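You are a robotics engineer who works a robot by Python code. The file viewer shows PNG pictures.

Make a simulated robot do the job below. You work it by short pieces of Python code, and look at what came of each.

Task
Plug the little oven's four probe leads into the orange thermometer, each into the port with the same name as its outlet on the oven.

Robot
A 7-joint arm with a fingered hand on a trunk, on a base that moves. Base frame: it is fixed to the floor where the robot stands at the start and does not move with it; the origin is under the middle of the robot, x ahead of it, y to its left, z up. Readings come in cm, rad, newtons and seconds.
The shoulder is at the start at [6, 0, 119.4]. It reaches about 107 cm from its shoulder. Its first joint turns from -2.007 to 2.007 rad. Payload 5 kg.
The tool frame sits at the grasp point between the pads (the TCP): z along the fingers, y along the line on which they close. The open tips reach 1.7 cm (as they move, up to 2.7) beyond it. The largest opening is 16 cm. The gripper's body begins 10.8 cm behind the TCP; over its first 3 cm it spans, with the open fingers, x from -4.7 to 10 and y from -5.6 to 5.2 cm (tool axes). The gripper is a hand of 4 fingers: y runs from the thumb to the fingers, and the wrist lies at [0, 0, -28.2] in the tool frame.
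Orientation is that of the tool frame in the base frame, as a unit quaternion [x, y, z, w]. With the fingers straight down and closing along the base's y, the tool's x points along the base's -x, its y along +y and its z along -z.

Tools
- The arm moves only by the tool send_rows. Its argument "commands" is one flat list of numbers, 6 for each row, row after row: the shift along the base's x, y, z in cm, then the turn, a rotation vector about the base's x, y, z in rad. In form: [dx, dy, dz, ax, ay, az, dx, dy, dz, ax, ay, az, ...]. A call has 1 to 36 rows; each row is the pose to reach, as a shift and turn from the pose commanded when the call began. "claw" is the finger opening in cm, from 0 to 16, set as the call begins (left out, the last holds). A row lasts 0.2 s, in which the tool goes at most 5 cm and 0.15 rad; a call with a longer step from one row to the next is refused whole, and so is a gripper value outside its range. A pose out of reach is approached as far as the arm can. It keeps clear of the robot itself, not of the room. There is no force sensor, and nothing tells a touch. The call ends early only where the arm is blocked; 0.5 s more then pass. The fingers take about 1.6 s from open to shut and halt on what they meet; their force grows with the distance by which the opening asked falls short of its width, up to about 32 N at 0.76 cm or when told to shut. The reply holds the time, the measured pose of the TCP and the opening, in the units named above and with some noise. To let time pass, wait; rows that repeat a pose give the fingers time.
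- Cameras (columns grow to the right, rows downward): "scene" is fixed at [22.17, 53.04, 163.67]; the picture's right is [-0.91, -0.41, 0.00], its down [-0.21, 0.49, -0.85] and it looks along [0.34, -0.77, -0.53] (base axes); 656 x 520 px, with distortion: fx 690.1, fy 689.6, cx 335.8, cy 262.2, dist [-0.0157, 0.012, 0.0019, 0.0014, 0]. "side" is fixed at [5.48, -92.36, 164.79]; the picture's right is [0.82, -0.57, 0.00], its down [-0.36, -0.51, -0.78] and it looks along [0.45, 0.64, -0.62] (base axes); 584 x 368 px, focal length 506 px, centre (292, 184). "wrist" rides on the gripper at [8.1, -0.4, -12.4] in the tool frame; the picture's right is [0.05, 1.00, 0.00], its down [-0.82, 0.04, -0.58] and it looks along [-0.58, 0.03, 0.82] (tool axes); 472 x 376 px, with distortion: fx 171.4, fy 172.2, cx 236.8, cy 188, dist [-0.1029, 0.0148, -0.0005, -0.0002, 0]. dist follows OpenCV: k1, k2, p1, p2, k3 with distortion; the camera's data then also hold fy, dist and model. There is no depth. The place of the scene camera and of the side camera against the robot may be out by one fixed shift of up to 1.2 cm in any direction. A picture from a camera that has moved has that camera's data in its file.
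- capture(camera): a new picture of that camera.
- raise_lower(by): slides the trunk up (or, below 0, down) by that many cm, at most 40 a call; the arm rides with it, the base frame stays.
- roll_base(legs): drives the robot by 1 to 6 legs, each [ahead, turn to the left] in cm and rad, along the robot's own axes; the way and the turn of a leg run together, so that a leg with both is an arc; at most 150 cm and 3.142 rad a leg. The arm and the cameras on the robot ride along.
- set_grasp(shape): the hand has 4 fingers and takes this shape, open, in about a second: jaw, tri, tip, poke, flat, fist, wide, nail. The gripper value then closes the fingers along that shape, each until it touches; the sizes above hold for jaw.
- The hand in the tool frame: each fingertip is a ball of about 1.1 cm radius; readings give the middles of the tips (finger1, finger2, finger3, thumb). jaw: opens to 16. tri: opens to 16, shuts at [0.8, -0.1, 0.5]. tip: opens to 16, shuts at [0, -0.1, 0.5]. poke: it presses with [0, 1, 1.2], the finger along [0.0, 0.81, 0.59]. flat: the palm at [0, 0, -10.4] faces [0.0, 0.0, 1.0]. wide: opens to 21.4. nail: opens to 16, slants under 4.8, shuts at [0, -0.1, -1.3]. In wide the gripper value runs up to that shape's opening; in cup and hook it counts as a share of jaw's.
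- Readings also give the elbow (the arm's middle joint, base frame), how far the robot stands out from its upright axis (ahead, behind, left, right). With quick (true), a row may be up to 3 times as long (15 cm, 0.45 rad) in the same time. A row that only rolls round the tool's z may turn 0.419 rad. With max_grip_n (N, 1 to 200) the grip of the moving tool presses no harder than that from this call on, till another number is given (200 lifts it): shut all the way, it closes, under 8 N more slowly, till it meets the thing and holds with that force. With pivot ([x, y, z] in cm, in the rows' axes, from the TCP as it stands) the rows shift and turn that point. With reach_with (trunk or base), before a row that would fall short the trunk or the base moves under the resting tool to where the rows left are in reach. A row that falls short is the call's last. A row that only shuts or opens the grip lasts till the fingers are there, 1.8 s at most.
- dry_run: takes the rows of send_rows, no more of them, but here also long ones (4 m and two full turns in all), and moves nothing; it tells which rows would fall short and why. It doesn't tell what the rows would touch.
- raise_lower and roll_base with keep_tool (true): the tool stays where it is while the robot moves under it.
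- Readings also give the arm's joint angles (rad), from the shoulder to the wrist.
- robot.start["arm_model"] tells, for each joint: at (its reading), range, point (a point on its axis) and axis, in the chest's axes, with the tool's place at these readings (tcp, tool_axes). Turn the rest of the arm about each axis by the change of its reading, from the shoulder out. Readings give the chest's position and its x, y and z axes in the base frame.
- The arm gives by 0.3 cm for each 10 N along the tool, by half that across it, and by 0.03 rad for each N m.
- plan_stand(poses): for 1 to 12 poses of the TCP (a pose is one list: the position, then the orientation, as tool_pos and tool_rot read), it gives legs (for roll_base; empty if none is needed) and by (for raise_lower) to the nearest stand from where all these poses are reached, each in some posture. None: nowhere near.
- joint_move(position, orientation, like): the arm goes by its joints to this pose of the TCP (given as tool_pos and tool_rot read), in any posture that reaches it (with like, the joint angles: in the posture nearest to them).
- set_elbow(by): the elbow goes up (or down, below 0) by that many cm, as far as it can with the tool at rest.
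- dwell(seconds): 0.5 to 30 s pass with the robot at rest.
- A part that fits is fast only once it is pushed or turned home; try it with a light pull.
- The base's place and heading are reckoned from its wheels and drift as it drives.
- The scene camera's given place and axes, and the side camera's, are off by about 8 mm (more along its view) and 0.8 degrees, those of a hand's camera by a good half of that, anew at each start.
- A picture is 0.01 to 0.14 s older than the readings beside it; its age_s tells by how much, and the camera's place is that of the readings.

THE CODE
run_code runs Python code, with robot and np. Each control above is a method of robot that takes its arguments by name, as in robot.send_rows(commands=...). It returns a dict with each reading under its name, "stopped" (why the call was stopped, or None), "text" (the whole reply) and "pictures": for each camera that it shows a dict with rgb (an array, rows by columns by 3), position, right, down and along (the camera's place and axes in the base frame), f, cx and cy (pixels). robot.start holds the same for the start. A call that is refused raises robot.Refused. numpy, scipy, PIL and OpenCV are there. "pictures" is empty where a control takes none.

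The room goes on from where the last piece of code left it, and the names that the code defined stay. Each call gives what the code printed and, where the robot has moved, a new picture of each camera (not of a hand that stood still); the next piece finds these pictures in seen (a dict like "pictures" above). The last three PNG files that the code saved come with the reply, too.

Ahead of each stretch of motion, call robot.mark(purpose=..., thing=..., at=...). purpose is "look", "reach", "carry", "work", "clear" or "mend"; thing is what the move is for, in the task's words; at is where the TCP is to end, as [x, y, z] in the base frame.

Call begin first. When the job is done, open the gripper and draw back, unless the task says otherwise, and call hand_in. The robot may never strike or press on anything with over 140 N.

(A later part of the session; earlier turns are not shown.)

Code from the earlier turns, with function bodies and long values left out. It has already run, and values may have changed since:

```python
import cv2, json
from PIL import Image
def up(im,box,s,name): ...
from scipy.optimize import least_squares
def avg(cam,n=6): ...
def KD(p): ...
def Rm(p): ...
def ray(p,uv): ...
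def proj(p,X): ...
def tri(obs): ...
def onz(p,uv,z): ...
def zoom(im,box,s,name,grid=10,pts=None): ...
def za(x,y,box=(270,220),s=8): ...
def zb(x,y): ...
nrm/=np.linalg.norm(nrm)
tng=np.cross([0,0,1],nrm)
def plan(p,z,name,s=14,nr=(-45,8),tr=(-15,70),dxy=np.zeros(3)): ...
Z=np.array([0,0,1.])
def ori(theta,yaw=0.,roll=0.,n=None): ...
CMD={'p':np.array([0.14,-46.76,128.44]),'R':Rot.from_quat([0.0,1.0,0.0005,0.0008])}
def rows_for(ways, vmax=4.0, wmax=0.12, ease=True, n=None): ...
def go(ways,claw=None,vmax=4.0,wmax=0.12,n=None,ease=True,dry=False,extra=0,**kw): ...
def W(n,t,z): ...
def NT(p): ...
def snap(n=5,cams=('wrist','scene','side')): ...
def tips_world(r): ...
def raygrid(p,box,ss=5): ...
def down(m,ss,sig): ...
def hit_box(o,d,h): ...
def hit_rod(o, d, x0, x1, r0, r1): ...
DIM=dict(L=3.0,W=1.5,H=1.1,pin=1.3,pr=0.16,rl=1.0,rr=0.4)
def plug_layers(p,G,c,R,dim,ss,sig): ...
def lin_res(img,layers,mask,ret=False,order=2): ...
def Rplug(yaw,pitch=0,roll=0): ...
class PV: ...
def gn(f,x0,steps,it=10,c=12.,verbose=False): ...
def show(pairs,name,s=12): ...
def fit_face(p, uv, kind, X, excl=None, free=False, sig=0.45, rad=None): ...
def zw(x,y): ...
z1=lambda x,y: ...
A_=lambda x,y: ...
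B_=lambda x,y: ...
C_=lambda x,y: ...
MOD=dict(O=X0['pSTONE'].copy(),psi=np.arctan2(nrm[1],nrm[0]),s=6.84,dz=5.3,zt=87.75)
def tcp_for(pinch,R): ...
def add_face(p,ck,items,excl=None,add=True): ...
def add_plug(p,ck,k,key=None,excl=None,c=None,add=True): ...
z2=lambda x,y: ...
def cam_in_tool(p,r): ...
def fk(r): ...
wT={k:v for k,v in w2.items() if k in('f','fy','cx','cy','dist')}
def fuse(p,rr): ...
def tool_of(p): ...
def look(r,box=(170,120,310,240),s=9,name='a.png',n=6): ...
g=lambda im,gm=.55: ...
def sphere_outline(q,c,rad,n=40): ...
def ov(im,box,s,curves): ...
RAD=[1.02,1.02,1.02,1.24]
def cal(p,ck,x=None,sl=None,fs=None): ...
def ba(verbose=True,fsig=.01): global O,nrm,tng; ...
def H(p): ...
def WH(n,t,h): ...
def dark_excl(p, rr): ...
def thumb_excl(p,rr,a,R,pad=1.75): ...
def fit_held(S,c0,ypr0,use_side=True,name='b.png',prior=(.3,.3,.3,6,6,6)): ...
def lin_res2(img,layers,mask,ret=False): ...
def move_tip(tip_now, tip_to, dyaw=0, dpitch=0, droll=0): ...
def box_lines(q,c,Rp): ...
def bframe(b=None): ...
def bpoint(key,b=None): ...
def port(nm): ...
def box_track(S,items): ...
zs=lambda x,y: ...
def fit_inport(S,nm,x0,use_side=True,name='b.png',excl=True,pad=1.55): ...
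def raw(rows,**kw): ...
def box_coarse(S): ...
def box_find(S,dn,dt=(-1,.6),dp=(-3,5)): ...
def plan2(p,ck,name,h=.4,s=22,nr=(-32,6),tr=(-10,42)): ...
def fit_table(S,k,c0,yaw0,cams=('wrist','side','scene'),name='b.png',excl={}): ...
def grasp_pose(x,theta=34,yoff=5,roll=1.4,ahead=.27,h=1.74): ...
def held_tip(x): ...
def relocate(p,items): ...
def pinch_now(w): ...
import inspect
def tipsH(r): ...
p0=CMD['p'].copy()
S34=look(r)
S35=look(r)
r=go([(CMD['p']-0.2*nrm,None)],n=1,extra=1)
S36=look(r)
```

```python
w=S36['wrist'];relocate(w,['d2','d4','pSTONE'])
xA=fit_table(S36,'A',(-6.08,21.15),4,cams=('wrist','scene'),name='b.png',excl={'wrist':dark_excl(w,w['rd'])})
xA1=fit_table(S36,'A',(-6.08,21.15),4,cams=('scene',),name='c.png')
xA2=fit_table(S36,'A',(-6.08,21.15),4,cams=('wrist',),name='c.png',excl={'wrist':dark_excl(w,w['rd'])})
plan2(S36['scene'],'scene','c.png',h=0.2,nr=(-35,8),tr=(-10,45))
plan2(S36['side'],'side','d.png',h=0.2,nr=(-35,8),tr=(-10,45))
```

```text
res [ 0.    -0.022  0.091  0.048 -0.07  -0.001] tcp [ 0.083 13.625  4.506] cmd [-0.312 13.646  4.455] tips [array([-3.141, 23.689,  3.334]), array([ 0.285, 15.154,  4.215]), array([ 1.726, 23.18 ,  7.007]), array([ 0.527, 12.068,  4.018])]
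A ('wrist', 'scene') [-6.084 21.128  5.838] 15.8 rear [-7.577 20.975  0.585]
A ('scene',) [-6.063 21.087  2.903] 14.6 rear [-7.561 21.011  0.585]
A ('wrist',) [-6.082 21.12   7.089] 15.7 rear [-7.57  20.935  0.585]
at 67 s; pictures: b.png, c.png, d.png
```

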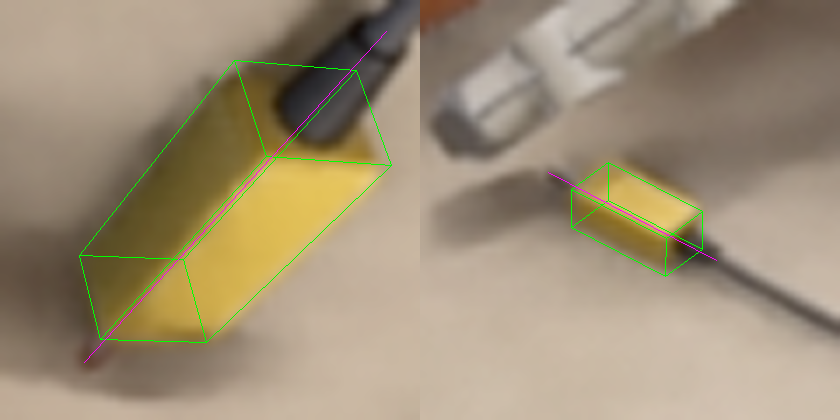

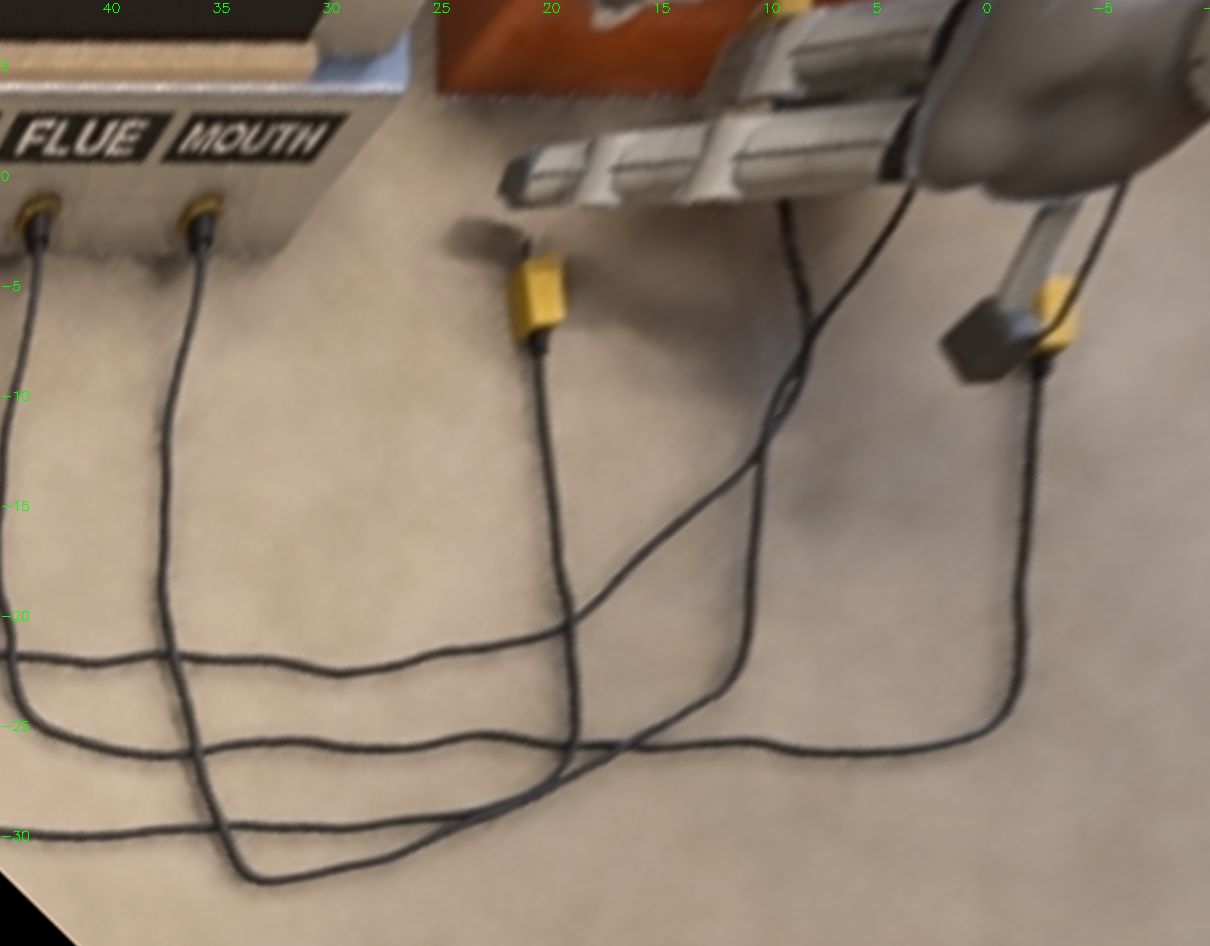

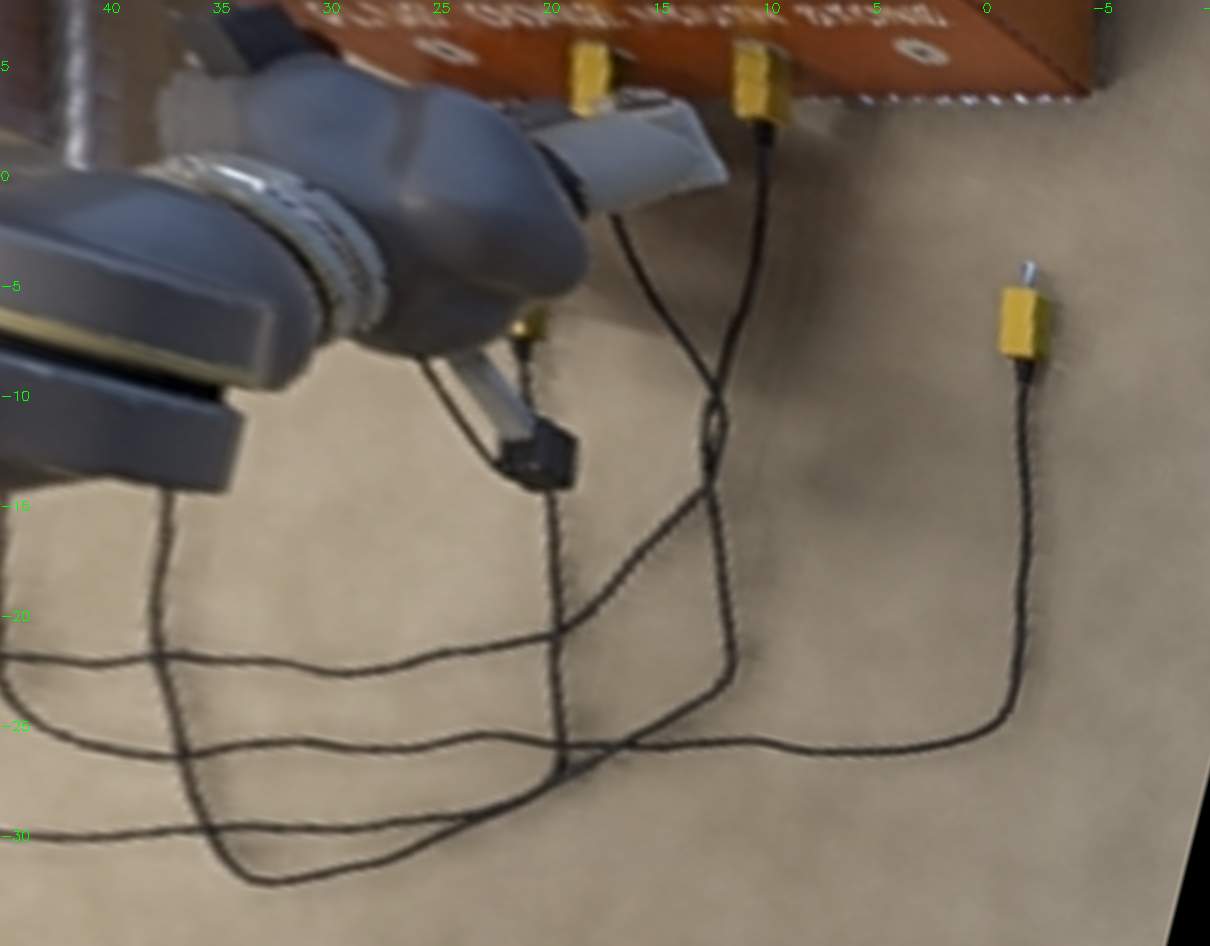

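```python
pg,Rg=grasp_pose([-6.08,21.12,5.0]);print(H(pg))
for f in [(3,12.4,-1.4),(-3,12.4,-1.4),(3,10.3,.3),(-3,9.6,.4)]: print(H(pg+Rg.apply(f)))
robot.mark(purpose='clear',thing='DOME probe plug',at=[float(v) for v in WH(-1.2,13.7,6.8)])
r=go([(CMD['p']+0.1*nrm,None)],claw=2.0,n=1,extra=2)
robot.mark(purpose='reach',thing='STONE probe plug',at=[float(v) for v in pg])
r=go([(WH(-1.2,13.7,6.8),None),(WH(-6.3,17.6,6.9),Rg),(pg+2.63*Z,Rg)],vmax=2.6,extra=1)
S37=look(r)
w=S37['wrist'];relocate(w,['d2','d3','pSTONE'])
xA=fit_table(S37,'A',(-6.08,21.12),5,cams=('wrist','scene'),name='b.png',excl={'wrist':dark_excl(w,w['rd'])})
```

```text
[-7.638 20.997  1.74 ]
[-13.013  32.649   1.526]
[-8.1   33.432  4.88 ]
[-11.718  30.781   0.066]
[-6.629 30.886  3.32 ]
rows 3 t 68.8 stopped None pos [64.2, -40.96, 92.6] err(n,t,z) [-0.069 -0.1   -0.024] rot err [-0.     0.001 -0.004] open 2.1 tips [[2.97, 12.09, -1.26], [0.05, 2.04, 0.59], [-3.07, 12.45, -1.42], [0.03, -2.15, 0.4]]
rows 9 t 71.0 stopped None pos [59.82, -31.49, 92.47] err(n,t,z) [-0.096 -0.148 -0.069] rot err [-0.001  0.003 -0.004] open 1.89 tips [[2.98, 12.53, -1.58], [-0.03, 2.05, 0.7], [-3.07, 12.45, -1.42], [0.03, -2.15, 0.4]]
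res [ 0.424 -1.763  0.029  0.175 -1.222  0.061] tcp [-7.912 21.261  4.428] cmd [-7.638 20.997  4.37 ] tips [array([-13.34 ,  33.047,   4.355]), array([-7.853, 23.363,  3.908]), array([-8.272, 33.765,  7.585]), array([-7.355, 19.184,  4.033])]
A ('wrist', 'scene') [-6.233 21.327  5.604] 17.5 rear [-7.726 21.18   0.585]
at 71 s; pictures: scene, wrist, side, a.png, b.png
```

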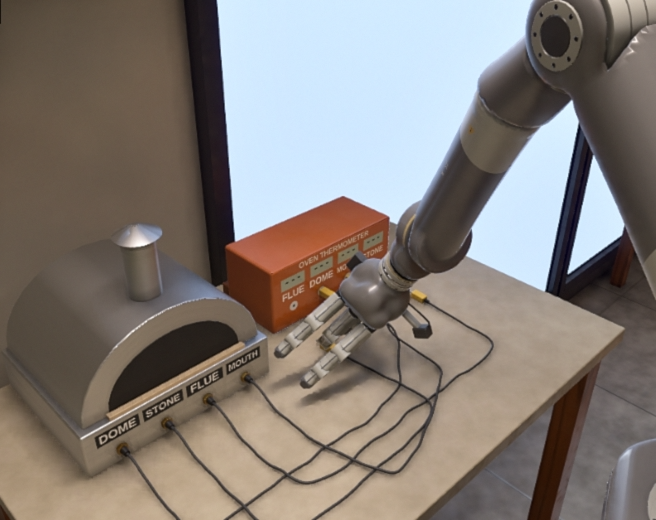

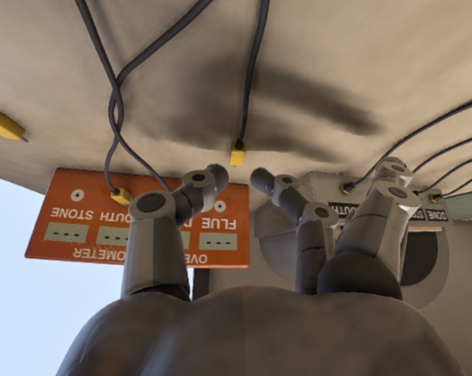

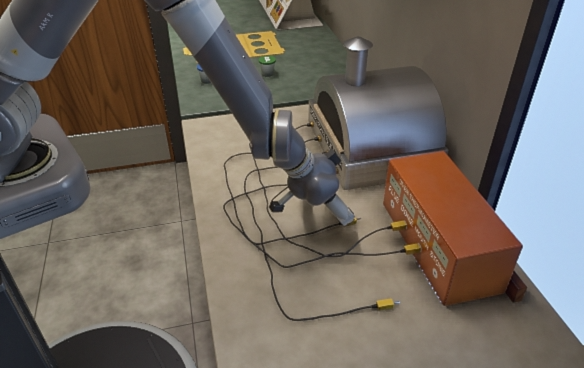

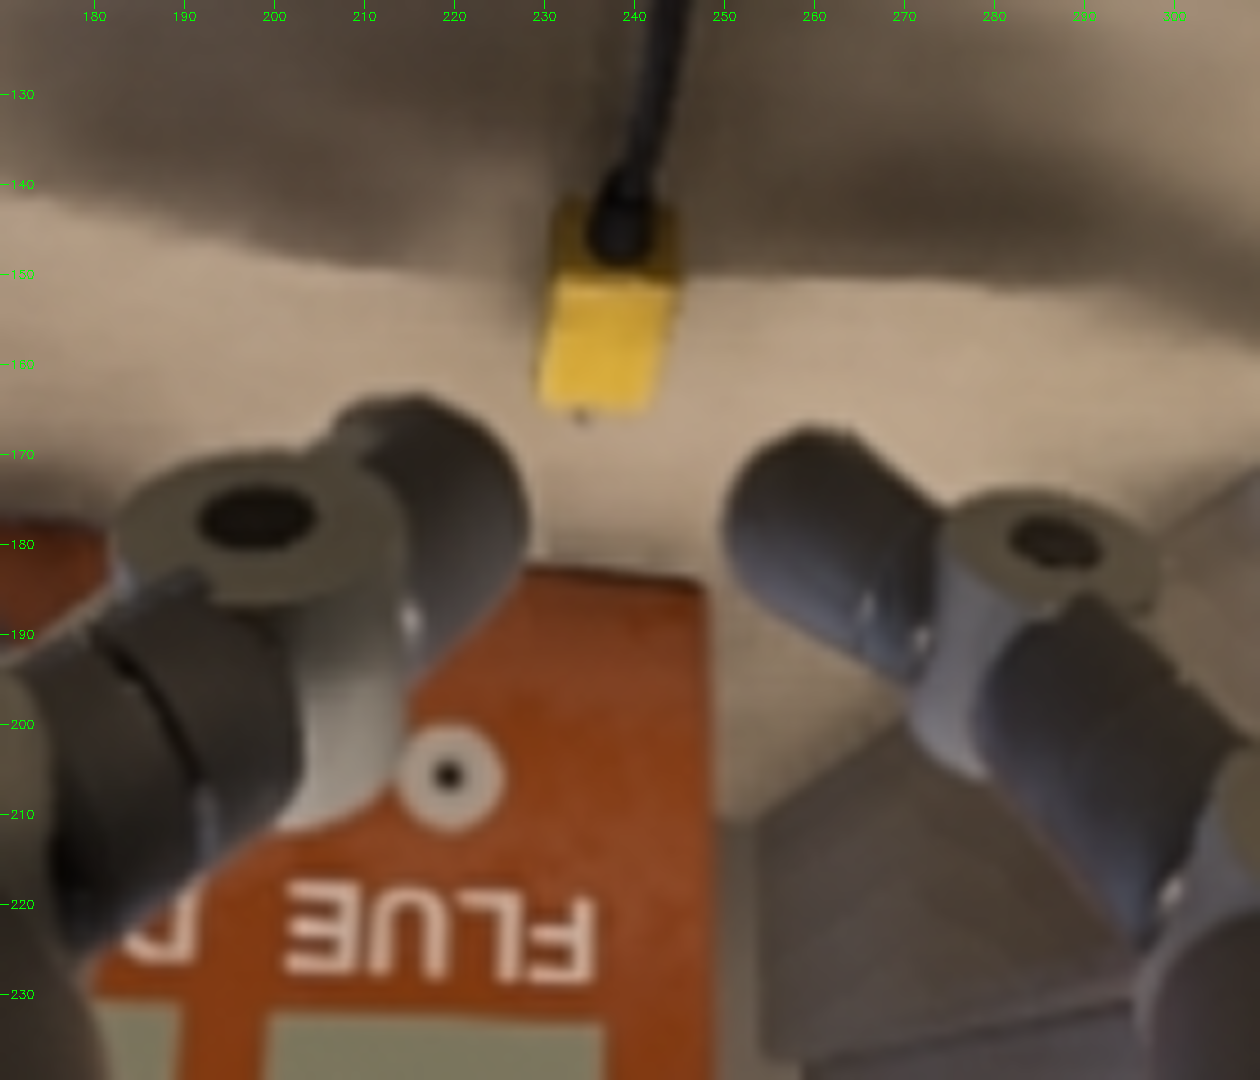

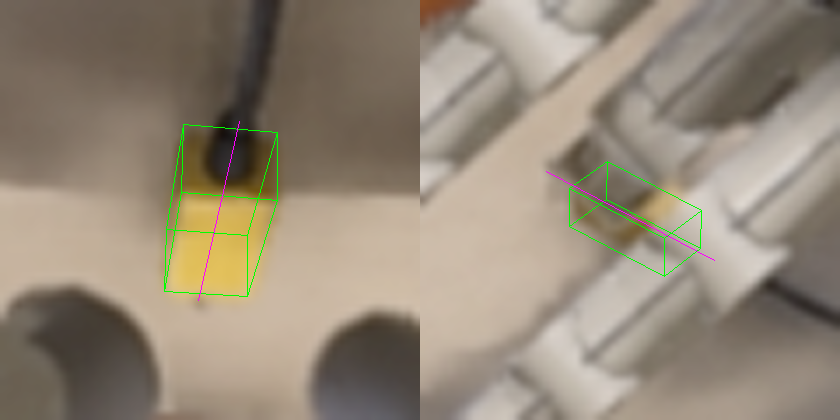

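```python
w['slack']=np.zeros(6);relocate(w,['d1','d4','pSTONE','pFLUE'])
xA=fit_table(S37,'A',(-6.08,21.12),5,cams=('wrist',),name='b.png',excl={'wrist':dark_excl(w,w['rd'])})
a,R=tool_of(w);print('pinch',H(a+R@np.array([0,-.03,.48])),'reading',H(np.array(r['tool_pos'])))
pg2,Rg2=grasp_pose(xA);print(H(pg2))
```

```text
res [ 0.002 -0.08  -0.04   0.055 -0.012  0.029  0.094  0.025] tcp [-7.8   21.02   4.449] cmd [-7.638 20.997  4.37 ] tips [array([-13.227,  32.807,   4.392]), array([-7.741, 23.123,  3.932]), array([-8.158, 33.52 ,  7.623]), array([-7.244, 18.943,  4.051])]
A ('wrist',) [-6.106 21.093  5.487] 7.8 rear [-7.599 20.949  0.585]
pinch [-7.534 21.045  4.05 ] reading [-7.734 20.848  4.301]
[-7.663 20.957  1.74 ]
at 71 s; pictures: b.png
```

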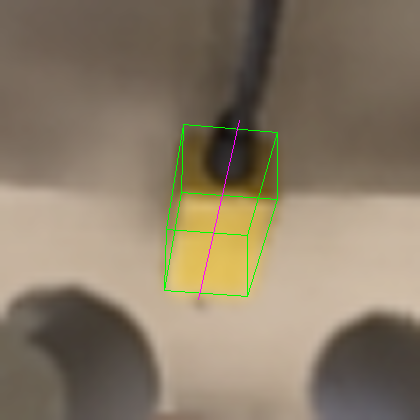

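```python
pg=CMD['p']+0.16*nrm-0.06*tng-2.63*Z
r=go([(pg,None)],n=4,extra=1)
S38=look(r);w=S38['wrist'];relocate(w,['d1','d4','pSTONE','pFLUE'])
a,R=tool_of(w);pn=H(a+R@np.array([0,-.03,.48]));print('pinch',pn)
xA_=fit_table(S38,'A',xA[:2],xA[2],cams=('wrist',),name='b.png',excl={'wrist':dark_excl(w,w['rd'])})
ax=np.array([np.cos(np.radians(xA[2])),np.sin(np.radians(xA[2]))]);rear=xA_[:2]-1.5*ax
ah=(pn[:2]-rear)@ax;lat=(pn[:2]-rear)@np.array([-ax[1],ax[0]]);print('ahead',ah,'lat',lat)
if 0.1<ah<0.45 and abs(lat)<0.17:
    r=go([(CMD['p'],None)],claw=0,max_grip_n=14,n=2,extra=2)
    S39=look(r)
```

```text
rows 5 t 72.3 stopped None pos [60.05, -31.55, 90.03] err(n,t,z) [-0.02  -0.063  0.121] rot err [-0.001  0.003 -0.004] open 1.93 tips [[2.98, 12.53, -1.58], [-0.03, 2.05, 0.7], [-3.07, 12.45, -1.42], [0.03, -2.15, 0.4]]
res [ 0.023 -0.129 -0.079  0.068  0.029  0.021  0.059  0.01 ] tcp [-7.627 20.977  1.883] cmd [-7.478 20.937  1.74 ] tips [array([-13.042,  32.769,   1.825]), array([-7.566, 23.08 ,  1.365]), array([-7.971, 33.478,  5.053]), array([-7.073, 18.899,  1.485])]
pinch [-7.361 21.002  1.484]
A ('wrist',) [-6.112 21.096  5.417] 7.9 rear [-7.606 20.954  0.585]
ahead 0.2485028606820069 lat 0.02546836995622827
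rows 4 t 74.4 stopped None pos [59.91, -31.34, 90.12] err(n,t,z) [-0.225  0.084  0.211] rot err [ 0.011 -0.001 -0.003] open 0.81 tips [[3.05, 10.73, -0.18], [-0.03, 1.44, 0.62], [-3.01, 9.6, 0.43], [-0.02, -1.77, 0.43]]
at 74 s; pictures: scene, wrist, side, b.png, a.png
```

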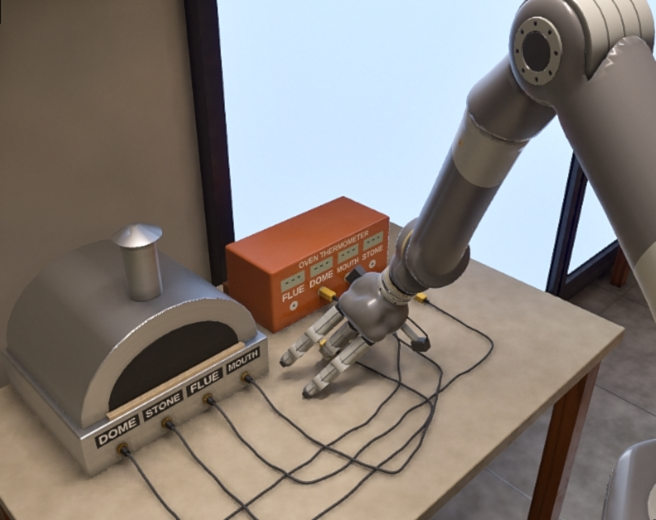

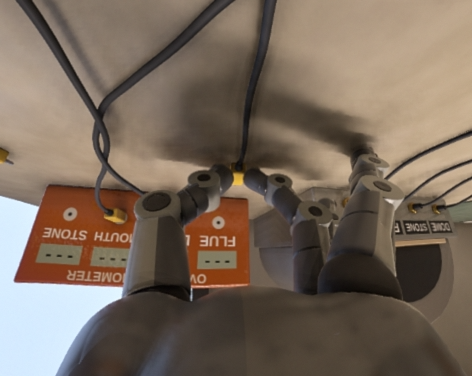

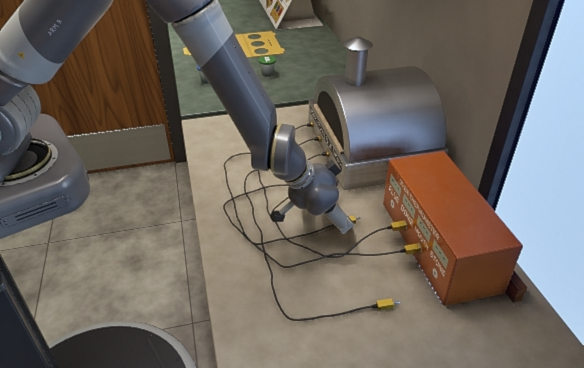

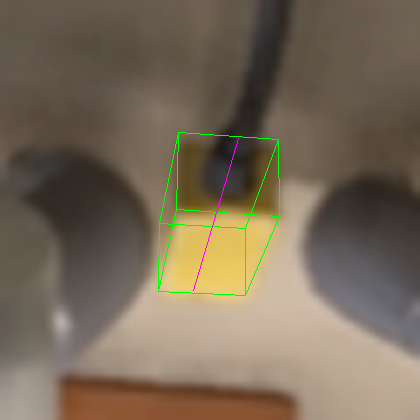

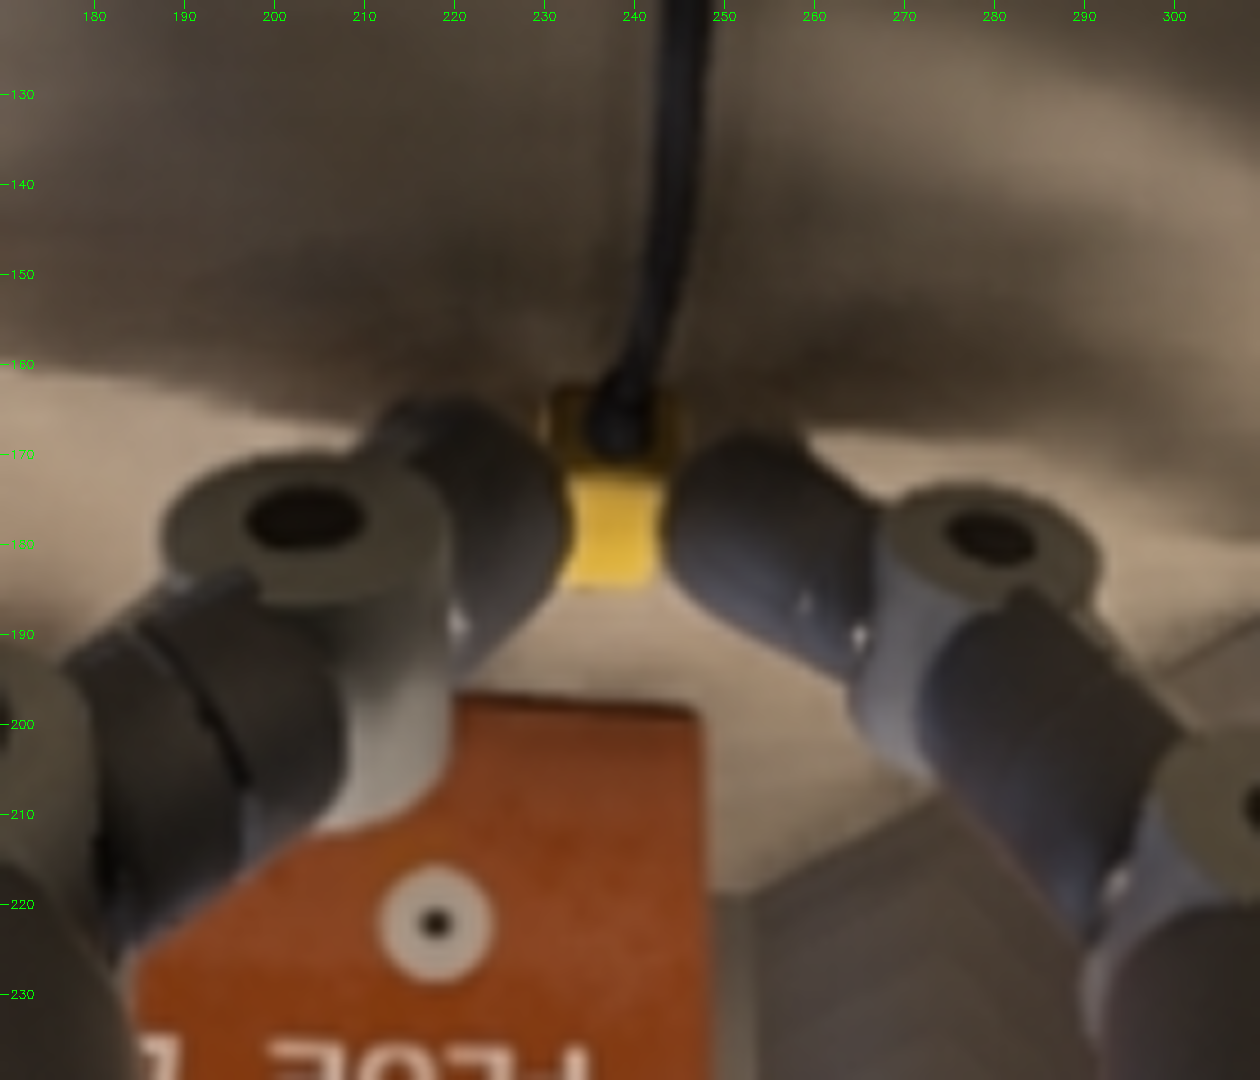

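```python
w=S39['wrist'];relocate(w,['d1','d4','pSTONE','pFLUE'])
xh,tip=fit_held(S39,[-6.11,21.1,.585],[8,0,0],use_side=False)
a,R=tool_of(w);print('pinch',H(a+R@np.array([0,-.03,.48])))
plan2(S39['scene'],'scene','c.png',h=0.2,nr=(-35,8),tr=(-10,60),s=17)
```

```text
res [ 0.052 -0.052 -0.036 -0.04  -0.029  0.04   0.051  0.021] tcp [-7.701 21.147  1.904] cmd [-7.478 20.937  1.74 ] tips [array([-12.138,  31.313,   0.706]), array([-7.584, 22.645,  1.456]), array([-6.646, 31.024,  3.557]), array([-7.146, 19.46 ,  1.5  ])]
plug centre [-5.951 21.263  0.484] yaw,pitch,roll [5.657 0.536 1.769] tip [-3.115 21.544  0.511] rms 6.0
pinch [-7.433 21.177  1.506]
at 74 s; pictures: b.png, c.png
```

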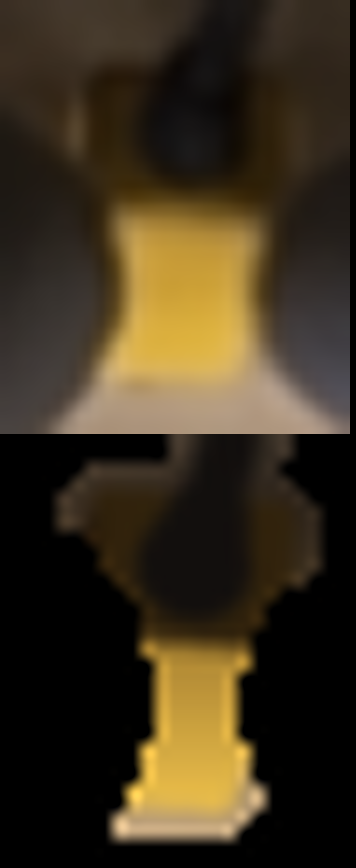

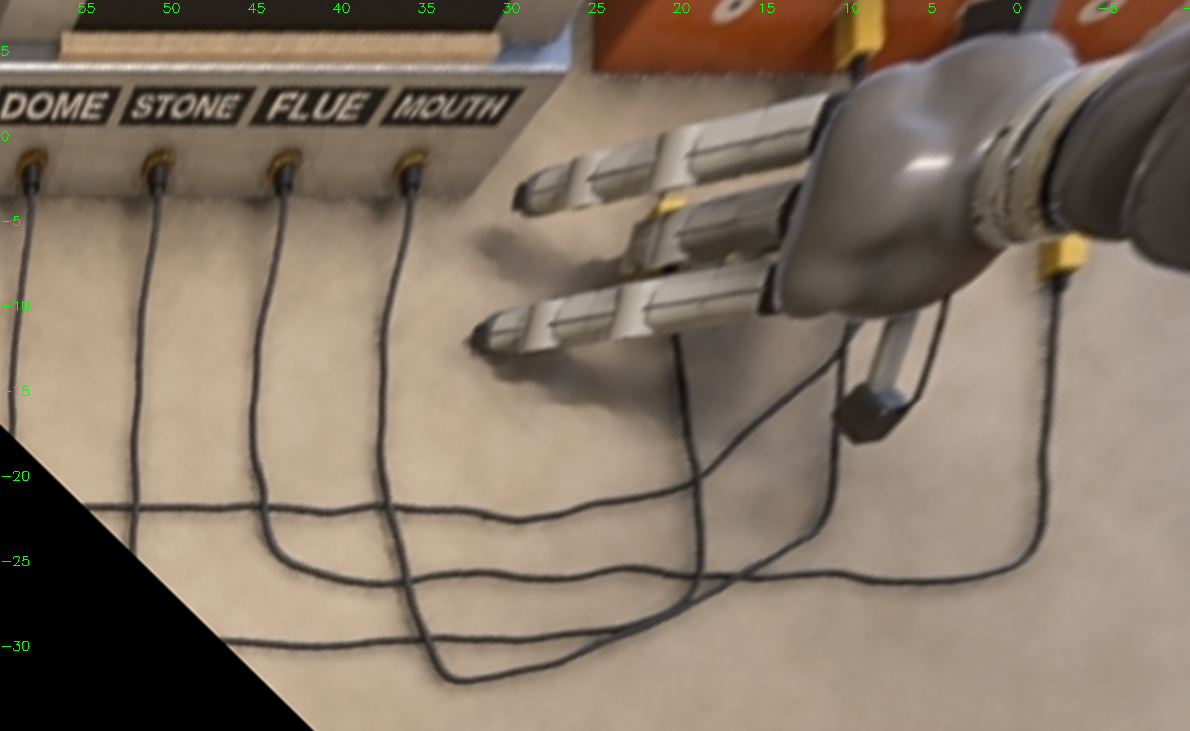

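```python
tip0=WH(-3.2,21.4,0.53)
pe,Re=move_tip(tip0,port('STONE')-2.3*nrm+0.03*Z,dyaw=-5.5)
print(H(pe))
robot.mark(purpose='carry',thing='STONE probe plug to the STONE port',at=[float(v) for v in pe])
h0=H(CMD['p']);he=H(pe)
r=go([(WH(h0[0],h0[1]-0.1,4.2),None),(WH(-6.8,17,7.8),None),(WH(-5.2,6,8.0),Re),(WH(he[0]-.5,he[1]+.6,6.4),Re),(pe,Re)],vmax=2.6,extra=1)
S40=look(r);w=S40['wrist']
```

```text
[-3.215  0.024  5.43 ]
rows 16 t 77.8 stopped None pos [56.91, -52.78, 93.51] err(n,t,z) [ 0.307 -0.114 -0.089] rot err [ 0.001 -0.     0.002] open 0.71 tips [[3.04, 9.53, 0.49], [-0.01, 1.44, 0.68], [-3.02, 9.4, 0.44], [-0.02, -1.77, 0.43]]
at 78 s; pictures: scene, wrist, side, a.png
```

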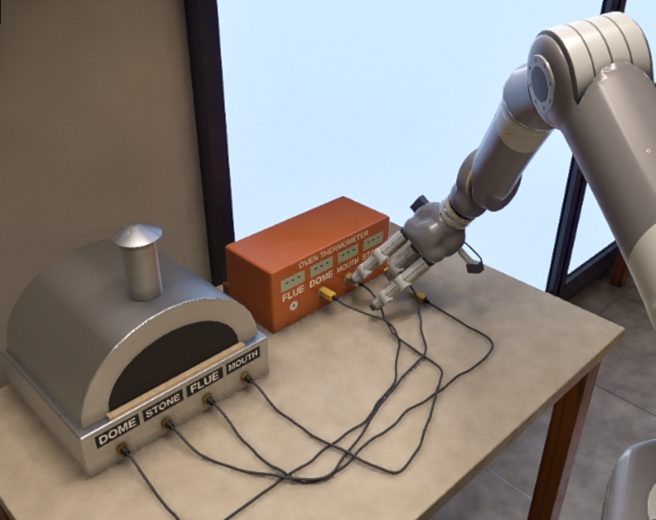

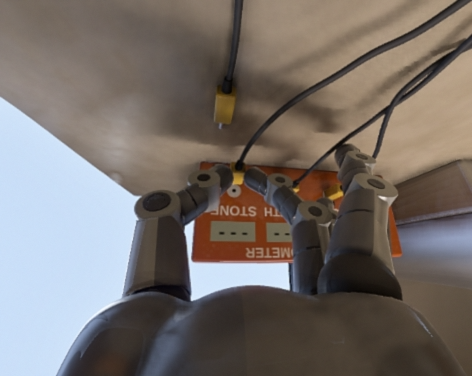

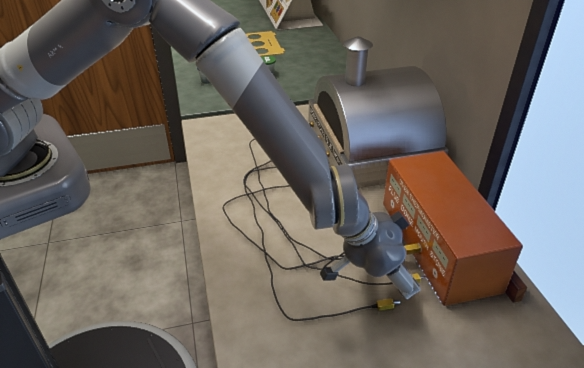

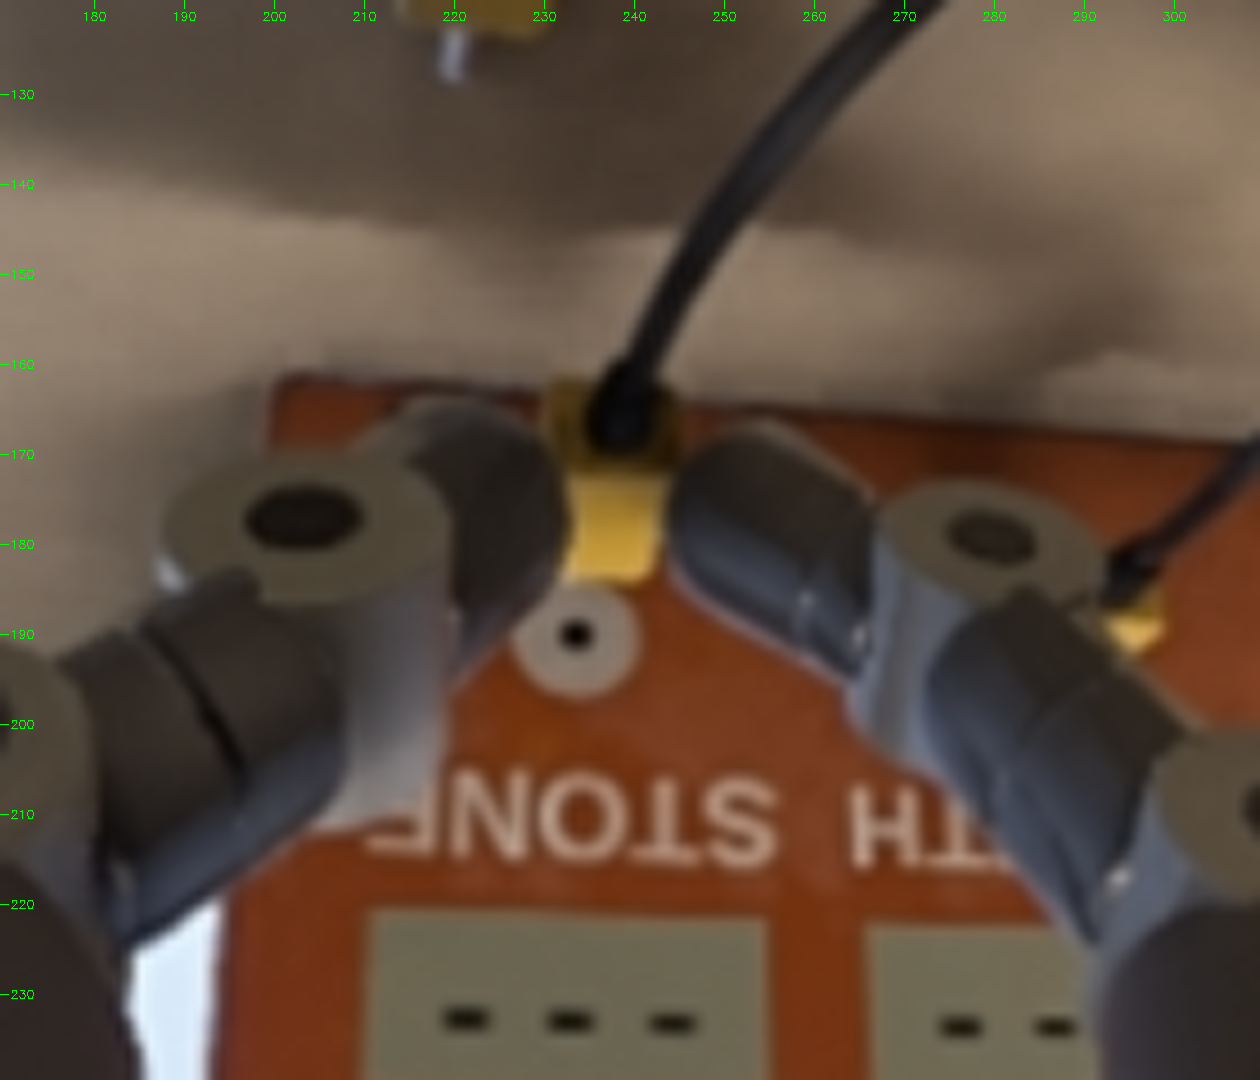

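```python
relocate(w,['d4','pSTONE'])
xh,tip=fit_held(S40,[-1.6,0.05,4.15],[0,-1,0])
print(H(port('STONE')))
q=cal(w,'wrist');qs=cal(S40['side'],'side');c=WH(*xh[:3]);Rp=Rplug(np.degrees(MOD['psi'])+xh[3],xh[4],xh[5])
uv=proj(q,c)[0].astype(int);us=proj(qs,c)[0].astype(int)
Image.fromarray(np.hstack([ov(g(w['rgb']),(uv[0]-25,uv[1]-32,uv[0]+25,uv[1]+33),13,box_lines(q,c,Rp)),ov(g(S40['side']['rgb']),(us[0]-25,us[1]-32,us[0]+25,us[1]+33),13,box_lines(qs,c,Rp))])).save('c.png')
```

```text
res [ 0.003  0.096 -0.007 -0.067] tcp [-2.968 -0.068  5.394] cmd [-3.215  0.024  5.43 ] tips [array([-5.96 ,  9.303,  3.515]), array([-2.695,  1.41 ,  4.869]), array([-0.957,  9.485,  6.932]), array([-2.575, -1.804,  5.007])]
plug centre [-1.441 -0.156  4.039] yaw,pitch,roll [ 0.002 -0.149 -2.9  ] tip [ 1.409 -0.155  4.032] rms 11.4
[3.388 0.075 4.19 ]
at 78 s; pictures: b.png, c.png
```

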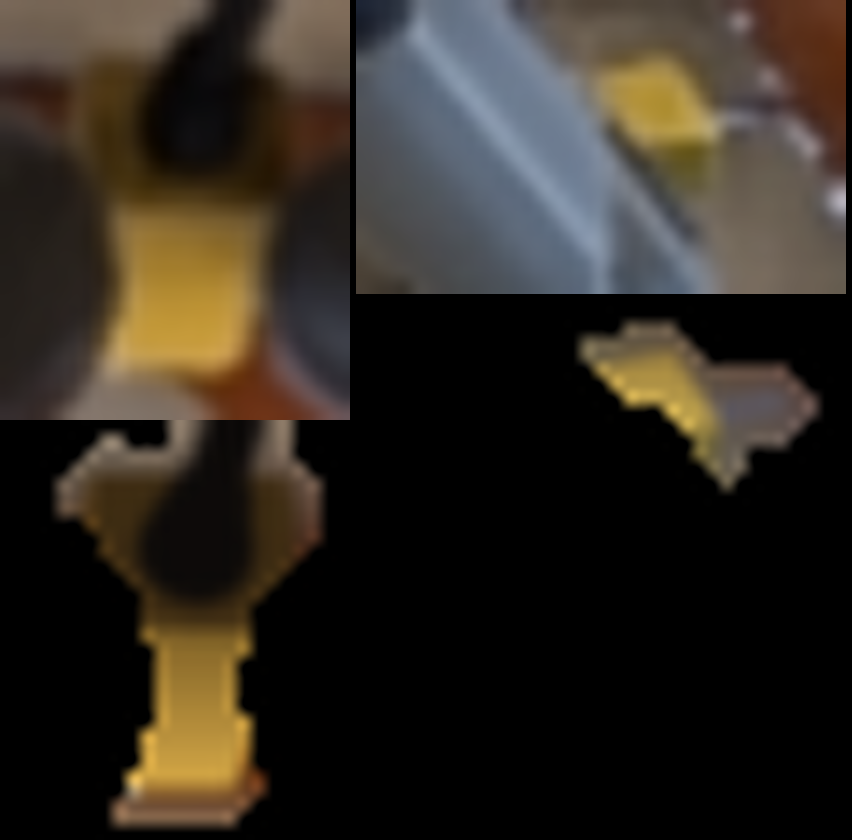

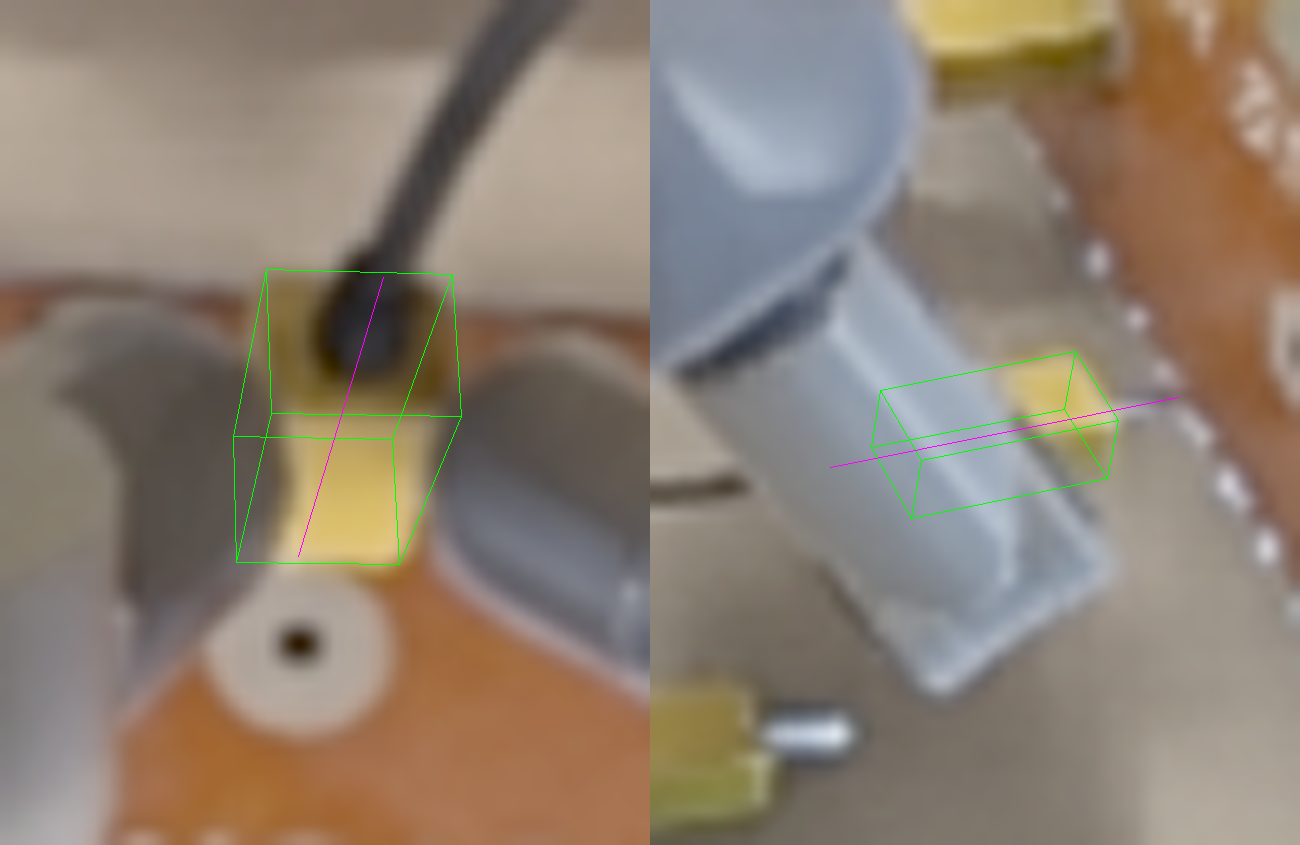

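```python
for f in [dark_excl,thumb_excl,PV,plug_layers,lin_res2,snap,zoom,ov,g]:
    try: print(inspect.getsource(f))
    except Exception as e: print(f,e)
print(DIM)
sc=S40['scene'];qc=cal(sc,'scene');uc=proj(qc,c)[0].astype(int)
ims=[ov(g(w['rgb'],.5),(uv[0]-16,uv[1]-18,uv[0]+16,uv[1]+22),20,[]),ov(g(S40['side']['rgb'],.8),(us[0]-12,us[1]-20,us[0]+20,us[1]+20),20,[]),ov(g(sc['rgb'],.7),(uc[0]-16,uc[1]-20,uc[0]+16,uc[1]+20),20,box_lines(qc,c,Rp))]
Image.fromarray(np.hstack(ims)).save('c.png')
```

```text
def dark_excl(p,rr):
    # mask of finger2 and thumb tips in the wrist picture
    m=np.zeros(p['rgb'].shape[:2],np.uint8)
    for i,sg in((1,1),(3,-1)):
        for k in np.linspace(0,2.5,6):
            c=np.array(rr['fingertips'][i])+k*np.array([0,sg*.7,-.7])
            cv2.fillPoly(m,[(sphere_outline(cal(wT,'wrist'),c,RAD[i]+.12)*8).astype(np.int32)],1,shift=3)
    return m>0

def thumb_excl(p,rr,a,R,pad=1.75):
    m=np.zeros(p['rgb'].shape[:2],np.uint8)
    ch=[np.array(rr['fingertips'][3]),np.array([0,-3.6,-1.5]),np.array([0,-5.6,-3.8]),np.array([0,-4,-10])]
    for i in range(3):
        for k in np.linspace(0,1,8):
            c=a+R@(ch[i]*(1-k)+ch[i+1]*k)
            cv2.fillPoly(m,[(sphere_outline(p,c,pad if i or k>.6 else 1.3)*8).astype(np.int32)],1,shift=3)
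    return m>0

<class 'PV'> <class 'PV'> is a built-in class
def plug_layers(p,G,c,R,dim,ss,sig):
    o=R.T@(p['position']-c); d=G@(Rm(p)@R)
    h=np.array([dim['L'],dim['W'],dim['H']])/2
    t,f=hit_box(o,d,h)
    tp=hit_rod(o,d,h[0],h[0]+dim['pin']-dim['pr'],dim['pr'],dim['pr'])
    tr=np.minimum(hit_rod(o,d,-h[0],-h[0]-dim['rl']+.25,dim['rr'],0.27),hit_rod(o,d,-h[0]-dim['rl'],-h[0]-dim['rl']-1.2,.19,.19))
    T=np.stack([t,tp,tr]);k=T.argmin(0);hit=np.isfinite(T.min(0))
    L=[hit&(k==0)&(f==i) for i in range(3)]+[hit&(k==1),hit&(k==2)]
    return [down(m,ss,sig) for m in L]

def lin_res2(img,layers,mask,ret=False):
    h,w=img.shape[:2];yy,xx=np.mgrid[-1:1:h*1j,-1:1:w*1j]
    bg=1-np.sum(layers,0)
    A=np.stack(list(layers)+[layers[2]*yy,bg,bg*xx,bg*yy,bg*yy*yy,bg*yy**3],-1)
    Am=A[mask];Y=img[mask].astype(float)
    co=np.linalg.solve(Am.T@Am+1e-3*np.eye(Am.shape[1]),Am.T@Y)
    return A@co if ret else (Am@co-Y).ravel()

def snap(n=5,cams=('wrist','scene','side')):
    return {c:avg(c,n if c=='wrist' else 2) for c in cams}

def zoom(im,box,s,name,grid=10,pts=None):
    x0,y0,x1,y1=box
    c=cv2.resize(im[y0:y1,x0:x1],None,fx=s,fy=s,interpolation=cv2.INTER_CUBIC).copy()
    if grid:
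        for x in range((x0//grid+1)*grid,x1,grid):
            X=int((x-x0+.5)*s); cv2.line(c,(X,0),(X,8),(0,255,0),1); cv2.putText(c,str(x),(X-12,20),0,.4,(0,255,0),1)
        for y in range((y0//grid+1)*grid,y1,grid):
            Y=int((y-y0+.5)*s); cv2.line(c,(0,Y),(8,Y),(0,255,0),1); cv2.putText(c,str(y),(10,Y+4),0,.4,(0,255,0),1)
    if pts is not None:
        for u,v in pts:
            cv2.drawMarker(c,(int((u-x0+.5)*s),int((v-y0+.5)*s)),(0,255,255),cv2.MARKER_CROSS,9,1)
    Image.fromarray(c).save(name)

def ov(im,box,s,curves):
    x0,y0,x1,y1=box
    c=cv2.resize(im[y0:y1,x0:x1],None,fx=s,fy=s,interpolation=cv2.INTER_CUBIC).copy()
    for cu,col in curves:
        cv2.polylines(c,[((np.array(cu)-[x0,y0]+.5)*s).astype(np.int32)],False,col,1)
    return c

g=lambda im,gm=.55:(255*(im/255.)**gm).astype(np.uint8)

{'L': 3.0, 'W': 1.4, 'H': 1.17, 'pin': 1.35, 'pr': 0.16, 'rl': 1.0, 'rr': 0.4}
at 78 s; pictures: c.png
```

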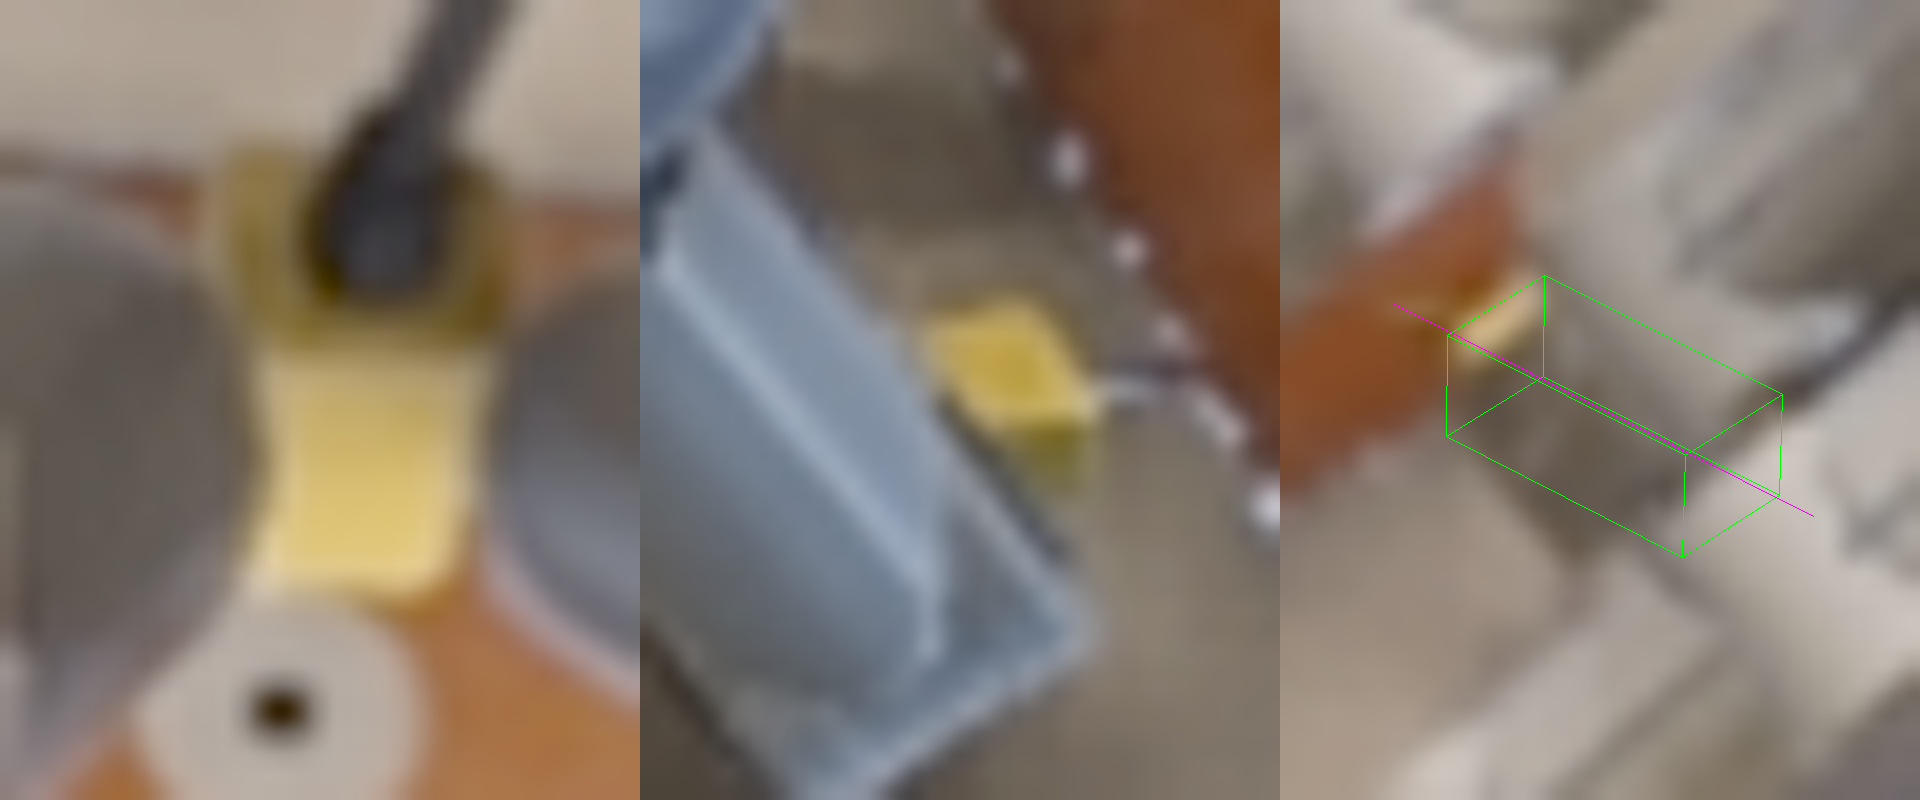

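```python
def dark_excl2(p,rr,pad=.0):
    m=np.zeros(p['rgb'].shape[:2],np.uint8)
    for i,sg in((1,1),(3,-1)):
        for k in np.linspace(0,2.5,6):
            c=np.array(rr['fingertips'][i])+k*np.array([0,sg*.7,-.7])
            cv2.fillPoly(m,[(sphere_outline(cal(wT,'wrist'),c,RAD[i]+pad)*8).astype(np.int32)],1,shift=3)
    return m>0
psi=np.degrees(MOD['psi'])
def corners(x):
    c=WH(*x[:3]);Rp=Rplug(psi+x[3],x[4],x[5]);return lambda a,b,d:c+Rp@np.array([a*1.5,b*.7,d*.585])
W0=np.array([uv[0]-16,uv[1]-18])-.5;S0=np.array([us[0]-12,us[1]-20])-.5
obs=[(q,(-1,-1,-1),W0+np.array([215,142])/20,(1,1)),(q,(-1,1,-1),W0+np.array([512,165])/20,(1,.5)),(q,(-1,1,1),W0+np.array([515,352])/20,(.7,1)),(q,(-1,-1,1),W0+np.array([215,345])/20,(.2,1)),
(q,(1,1,1),W0+np.array([455,598])/20,(1,1)),
(qs,(1,1,1),S0+np.array([390,298])/20,(1,1)),(qs,(1,-1,1),S0+np.array([455,412])/20,(1,1)),(qs,(1,-1,-1),S0+np.array([445,495])/20,(1,.5)),(qs,(2.85/1.5,0,0),S0+np.array([560,372])/20,(.5,1))]
def f(x):
    C=corners(x);return np.concatenate([(proj(p,C(*k))[0]-u)*np.array(wt) for p,k,u,wt in obs])
s=least_squares(f,xh);print(s.x,H(corners(s.x)(1.9,0,0)),f(s.x).round(2))
for y0,p0 in[(0,0),(4,-3),(6,-5),(3,2)]:
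    fit_held(S40,[-1.45,-0.15,4.05],[y0,p0,0],prior=(.5,.5,.5,15,15,15))
```

```text
[-1.436 -0.154  4.036  2.176  0.255 -1.679] [ 1.412 -0.046  4.048] [ 0.29 -0.48 -0.22 -0.62  0.06  0.32  0.07  0.35 -0.6  -0.36 -0.02 -0.1   0.28 -0.41 -0.08 -0.11 -0.3  -0.52]
plug centre [-1.426 -0.16   4.048] yaw,pitch,roll [-0.219  0.481 -4.01 ] tip [ 1.424 -0.171  4.072] rms 11.3
plug centre [-1.379 -0.138  4.01 ] yaw,pitch,roll [ 0.289 -0.06  -2.538] tip [ 1.471 -0.124  4.007] rms 11.3
plug centre [-1.367 -0.155  4.016] yaw,pitch,roll [-0.12   0.654 -5.574] tip [ 1.483 -0.161  4.049] rms 11.0
plug centre [-1.405 -0.156  4.033] yaw,pitch,roll [-0.141  0.315 -4.026] tip [ 1.445 -0.163  4.049] rms 11.2
at 78 s; pictures: b.png
```

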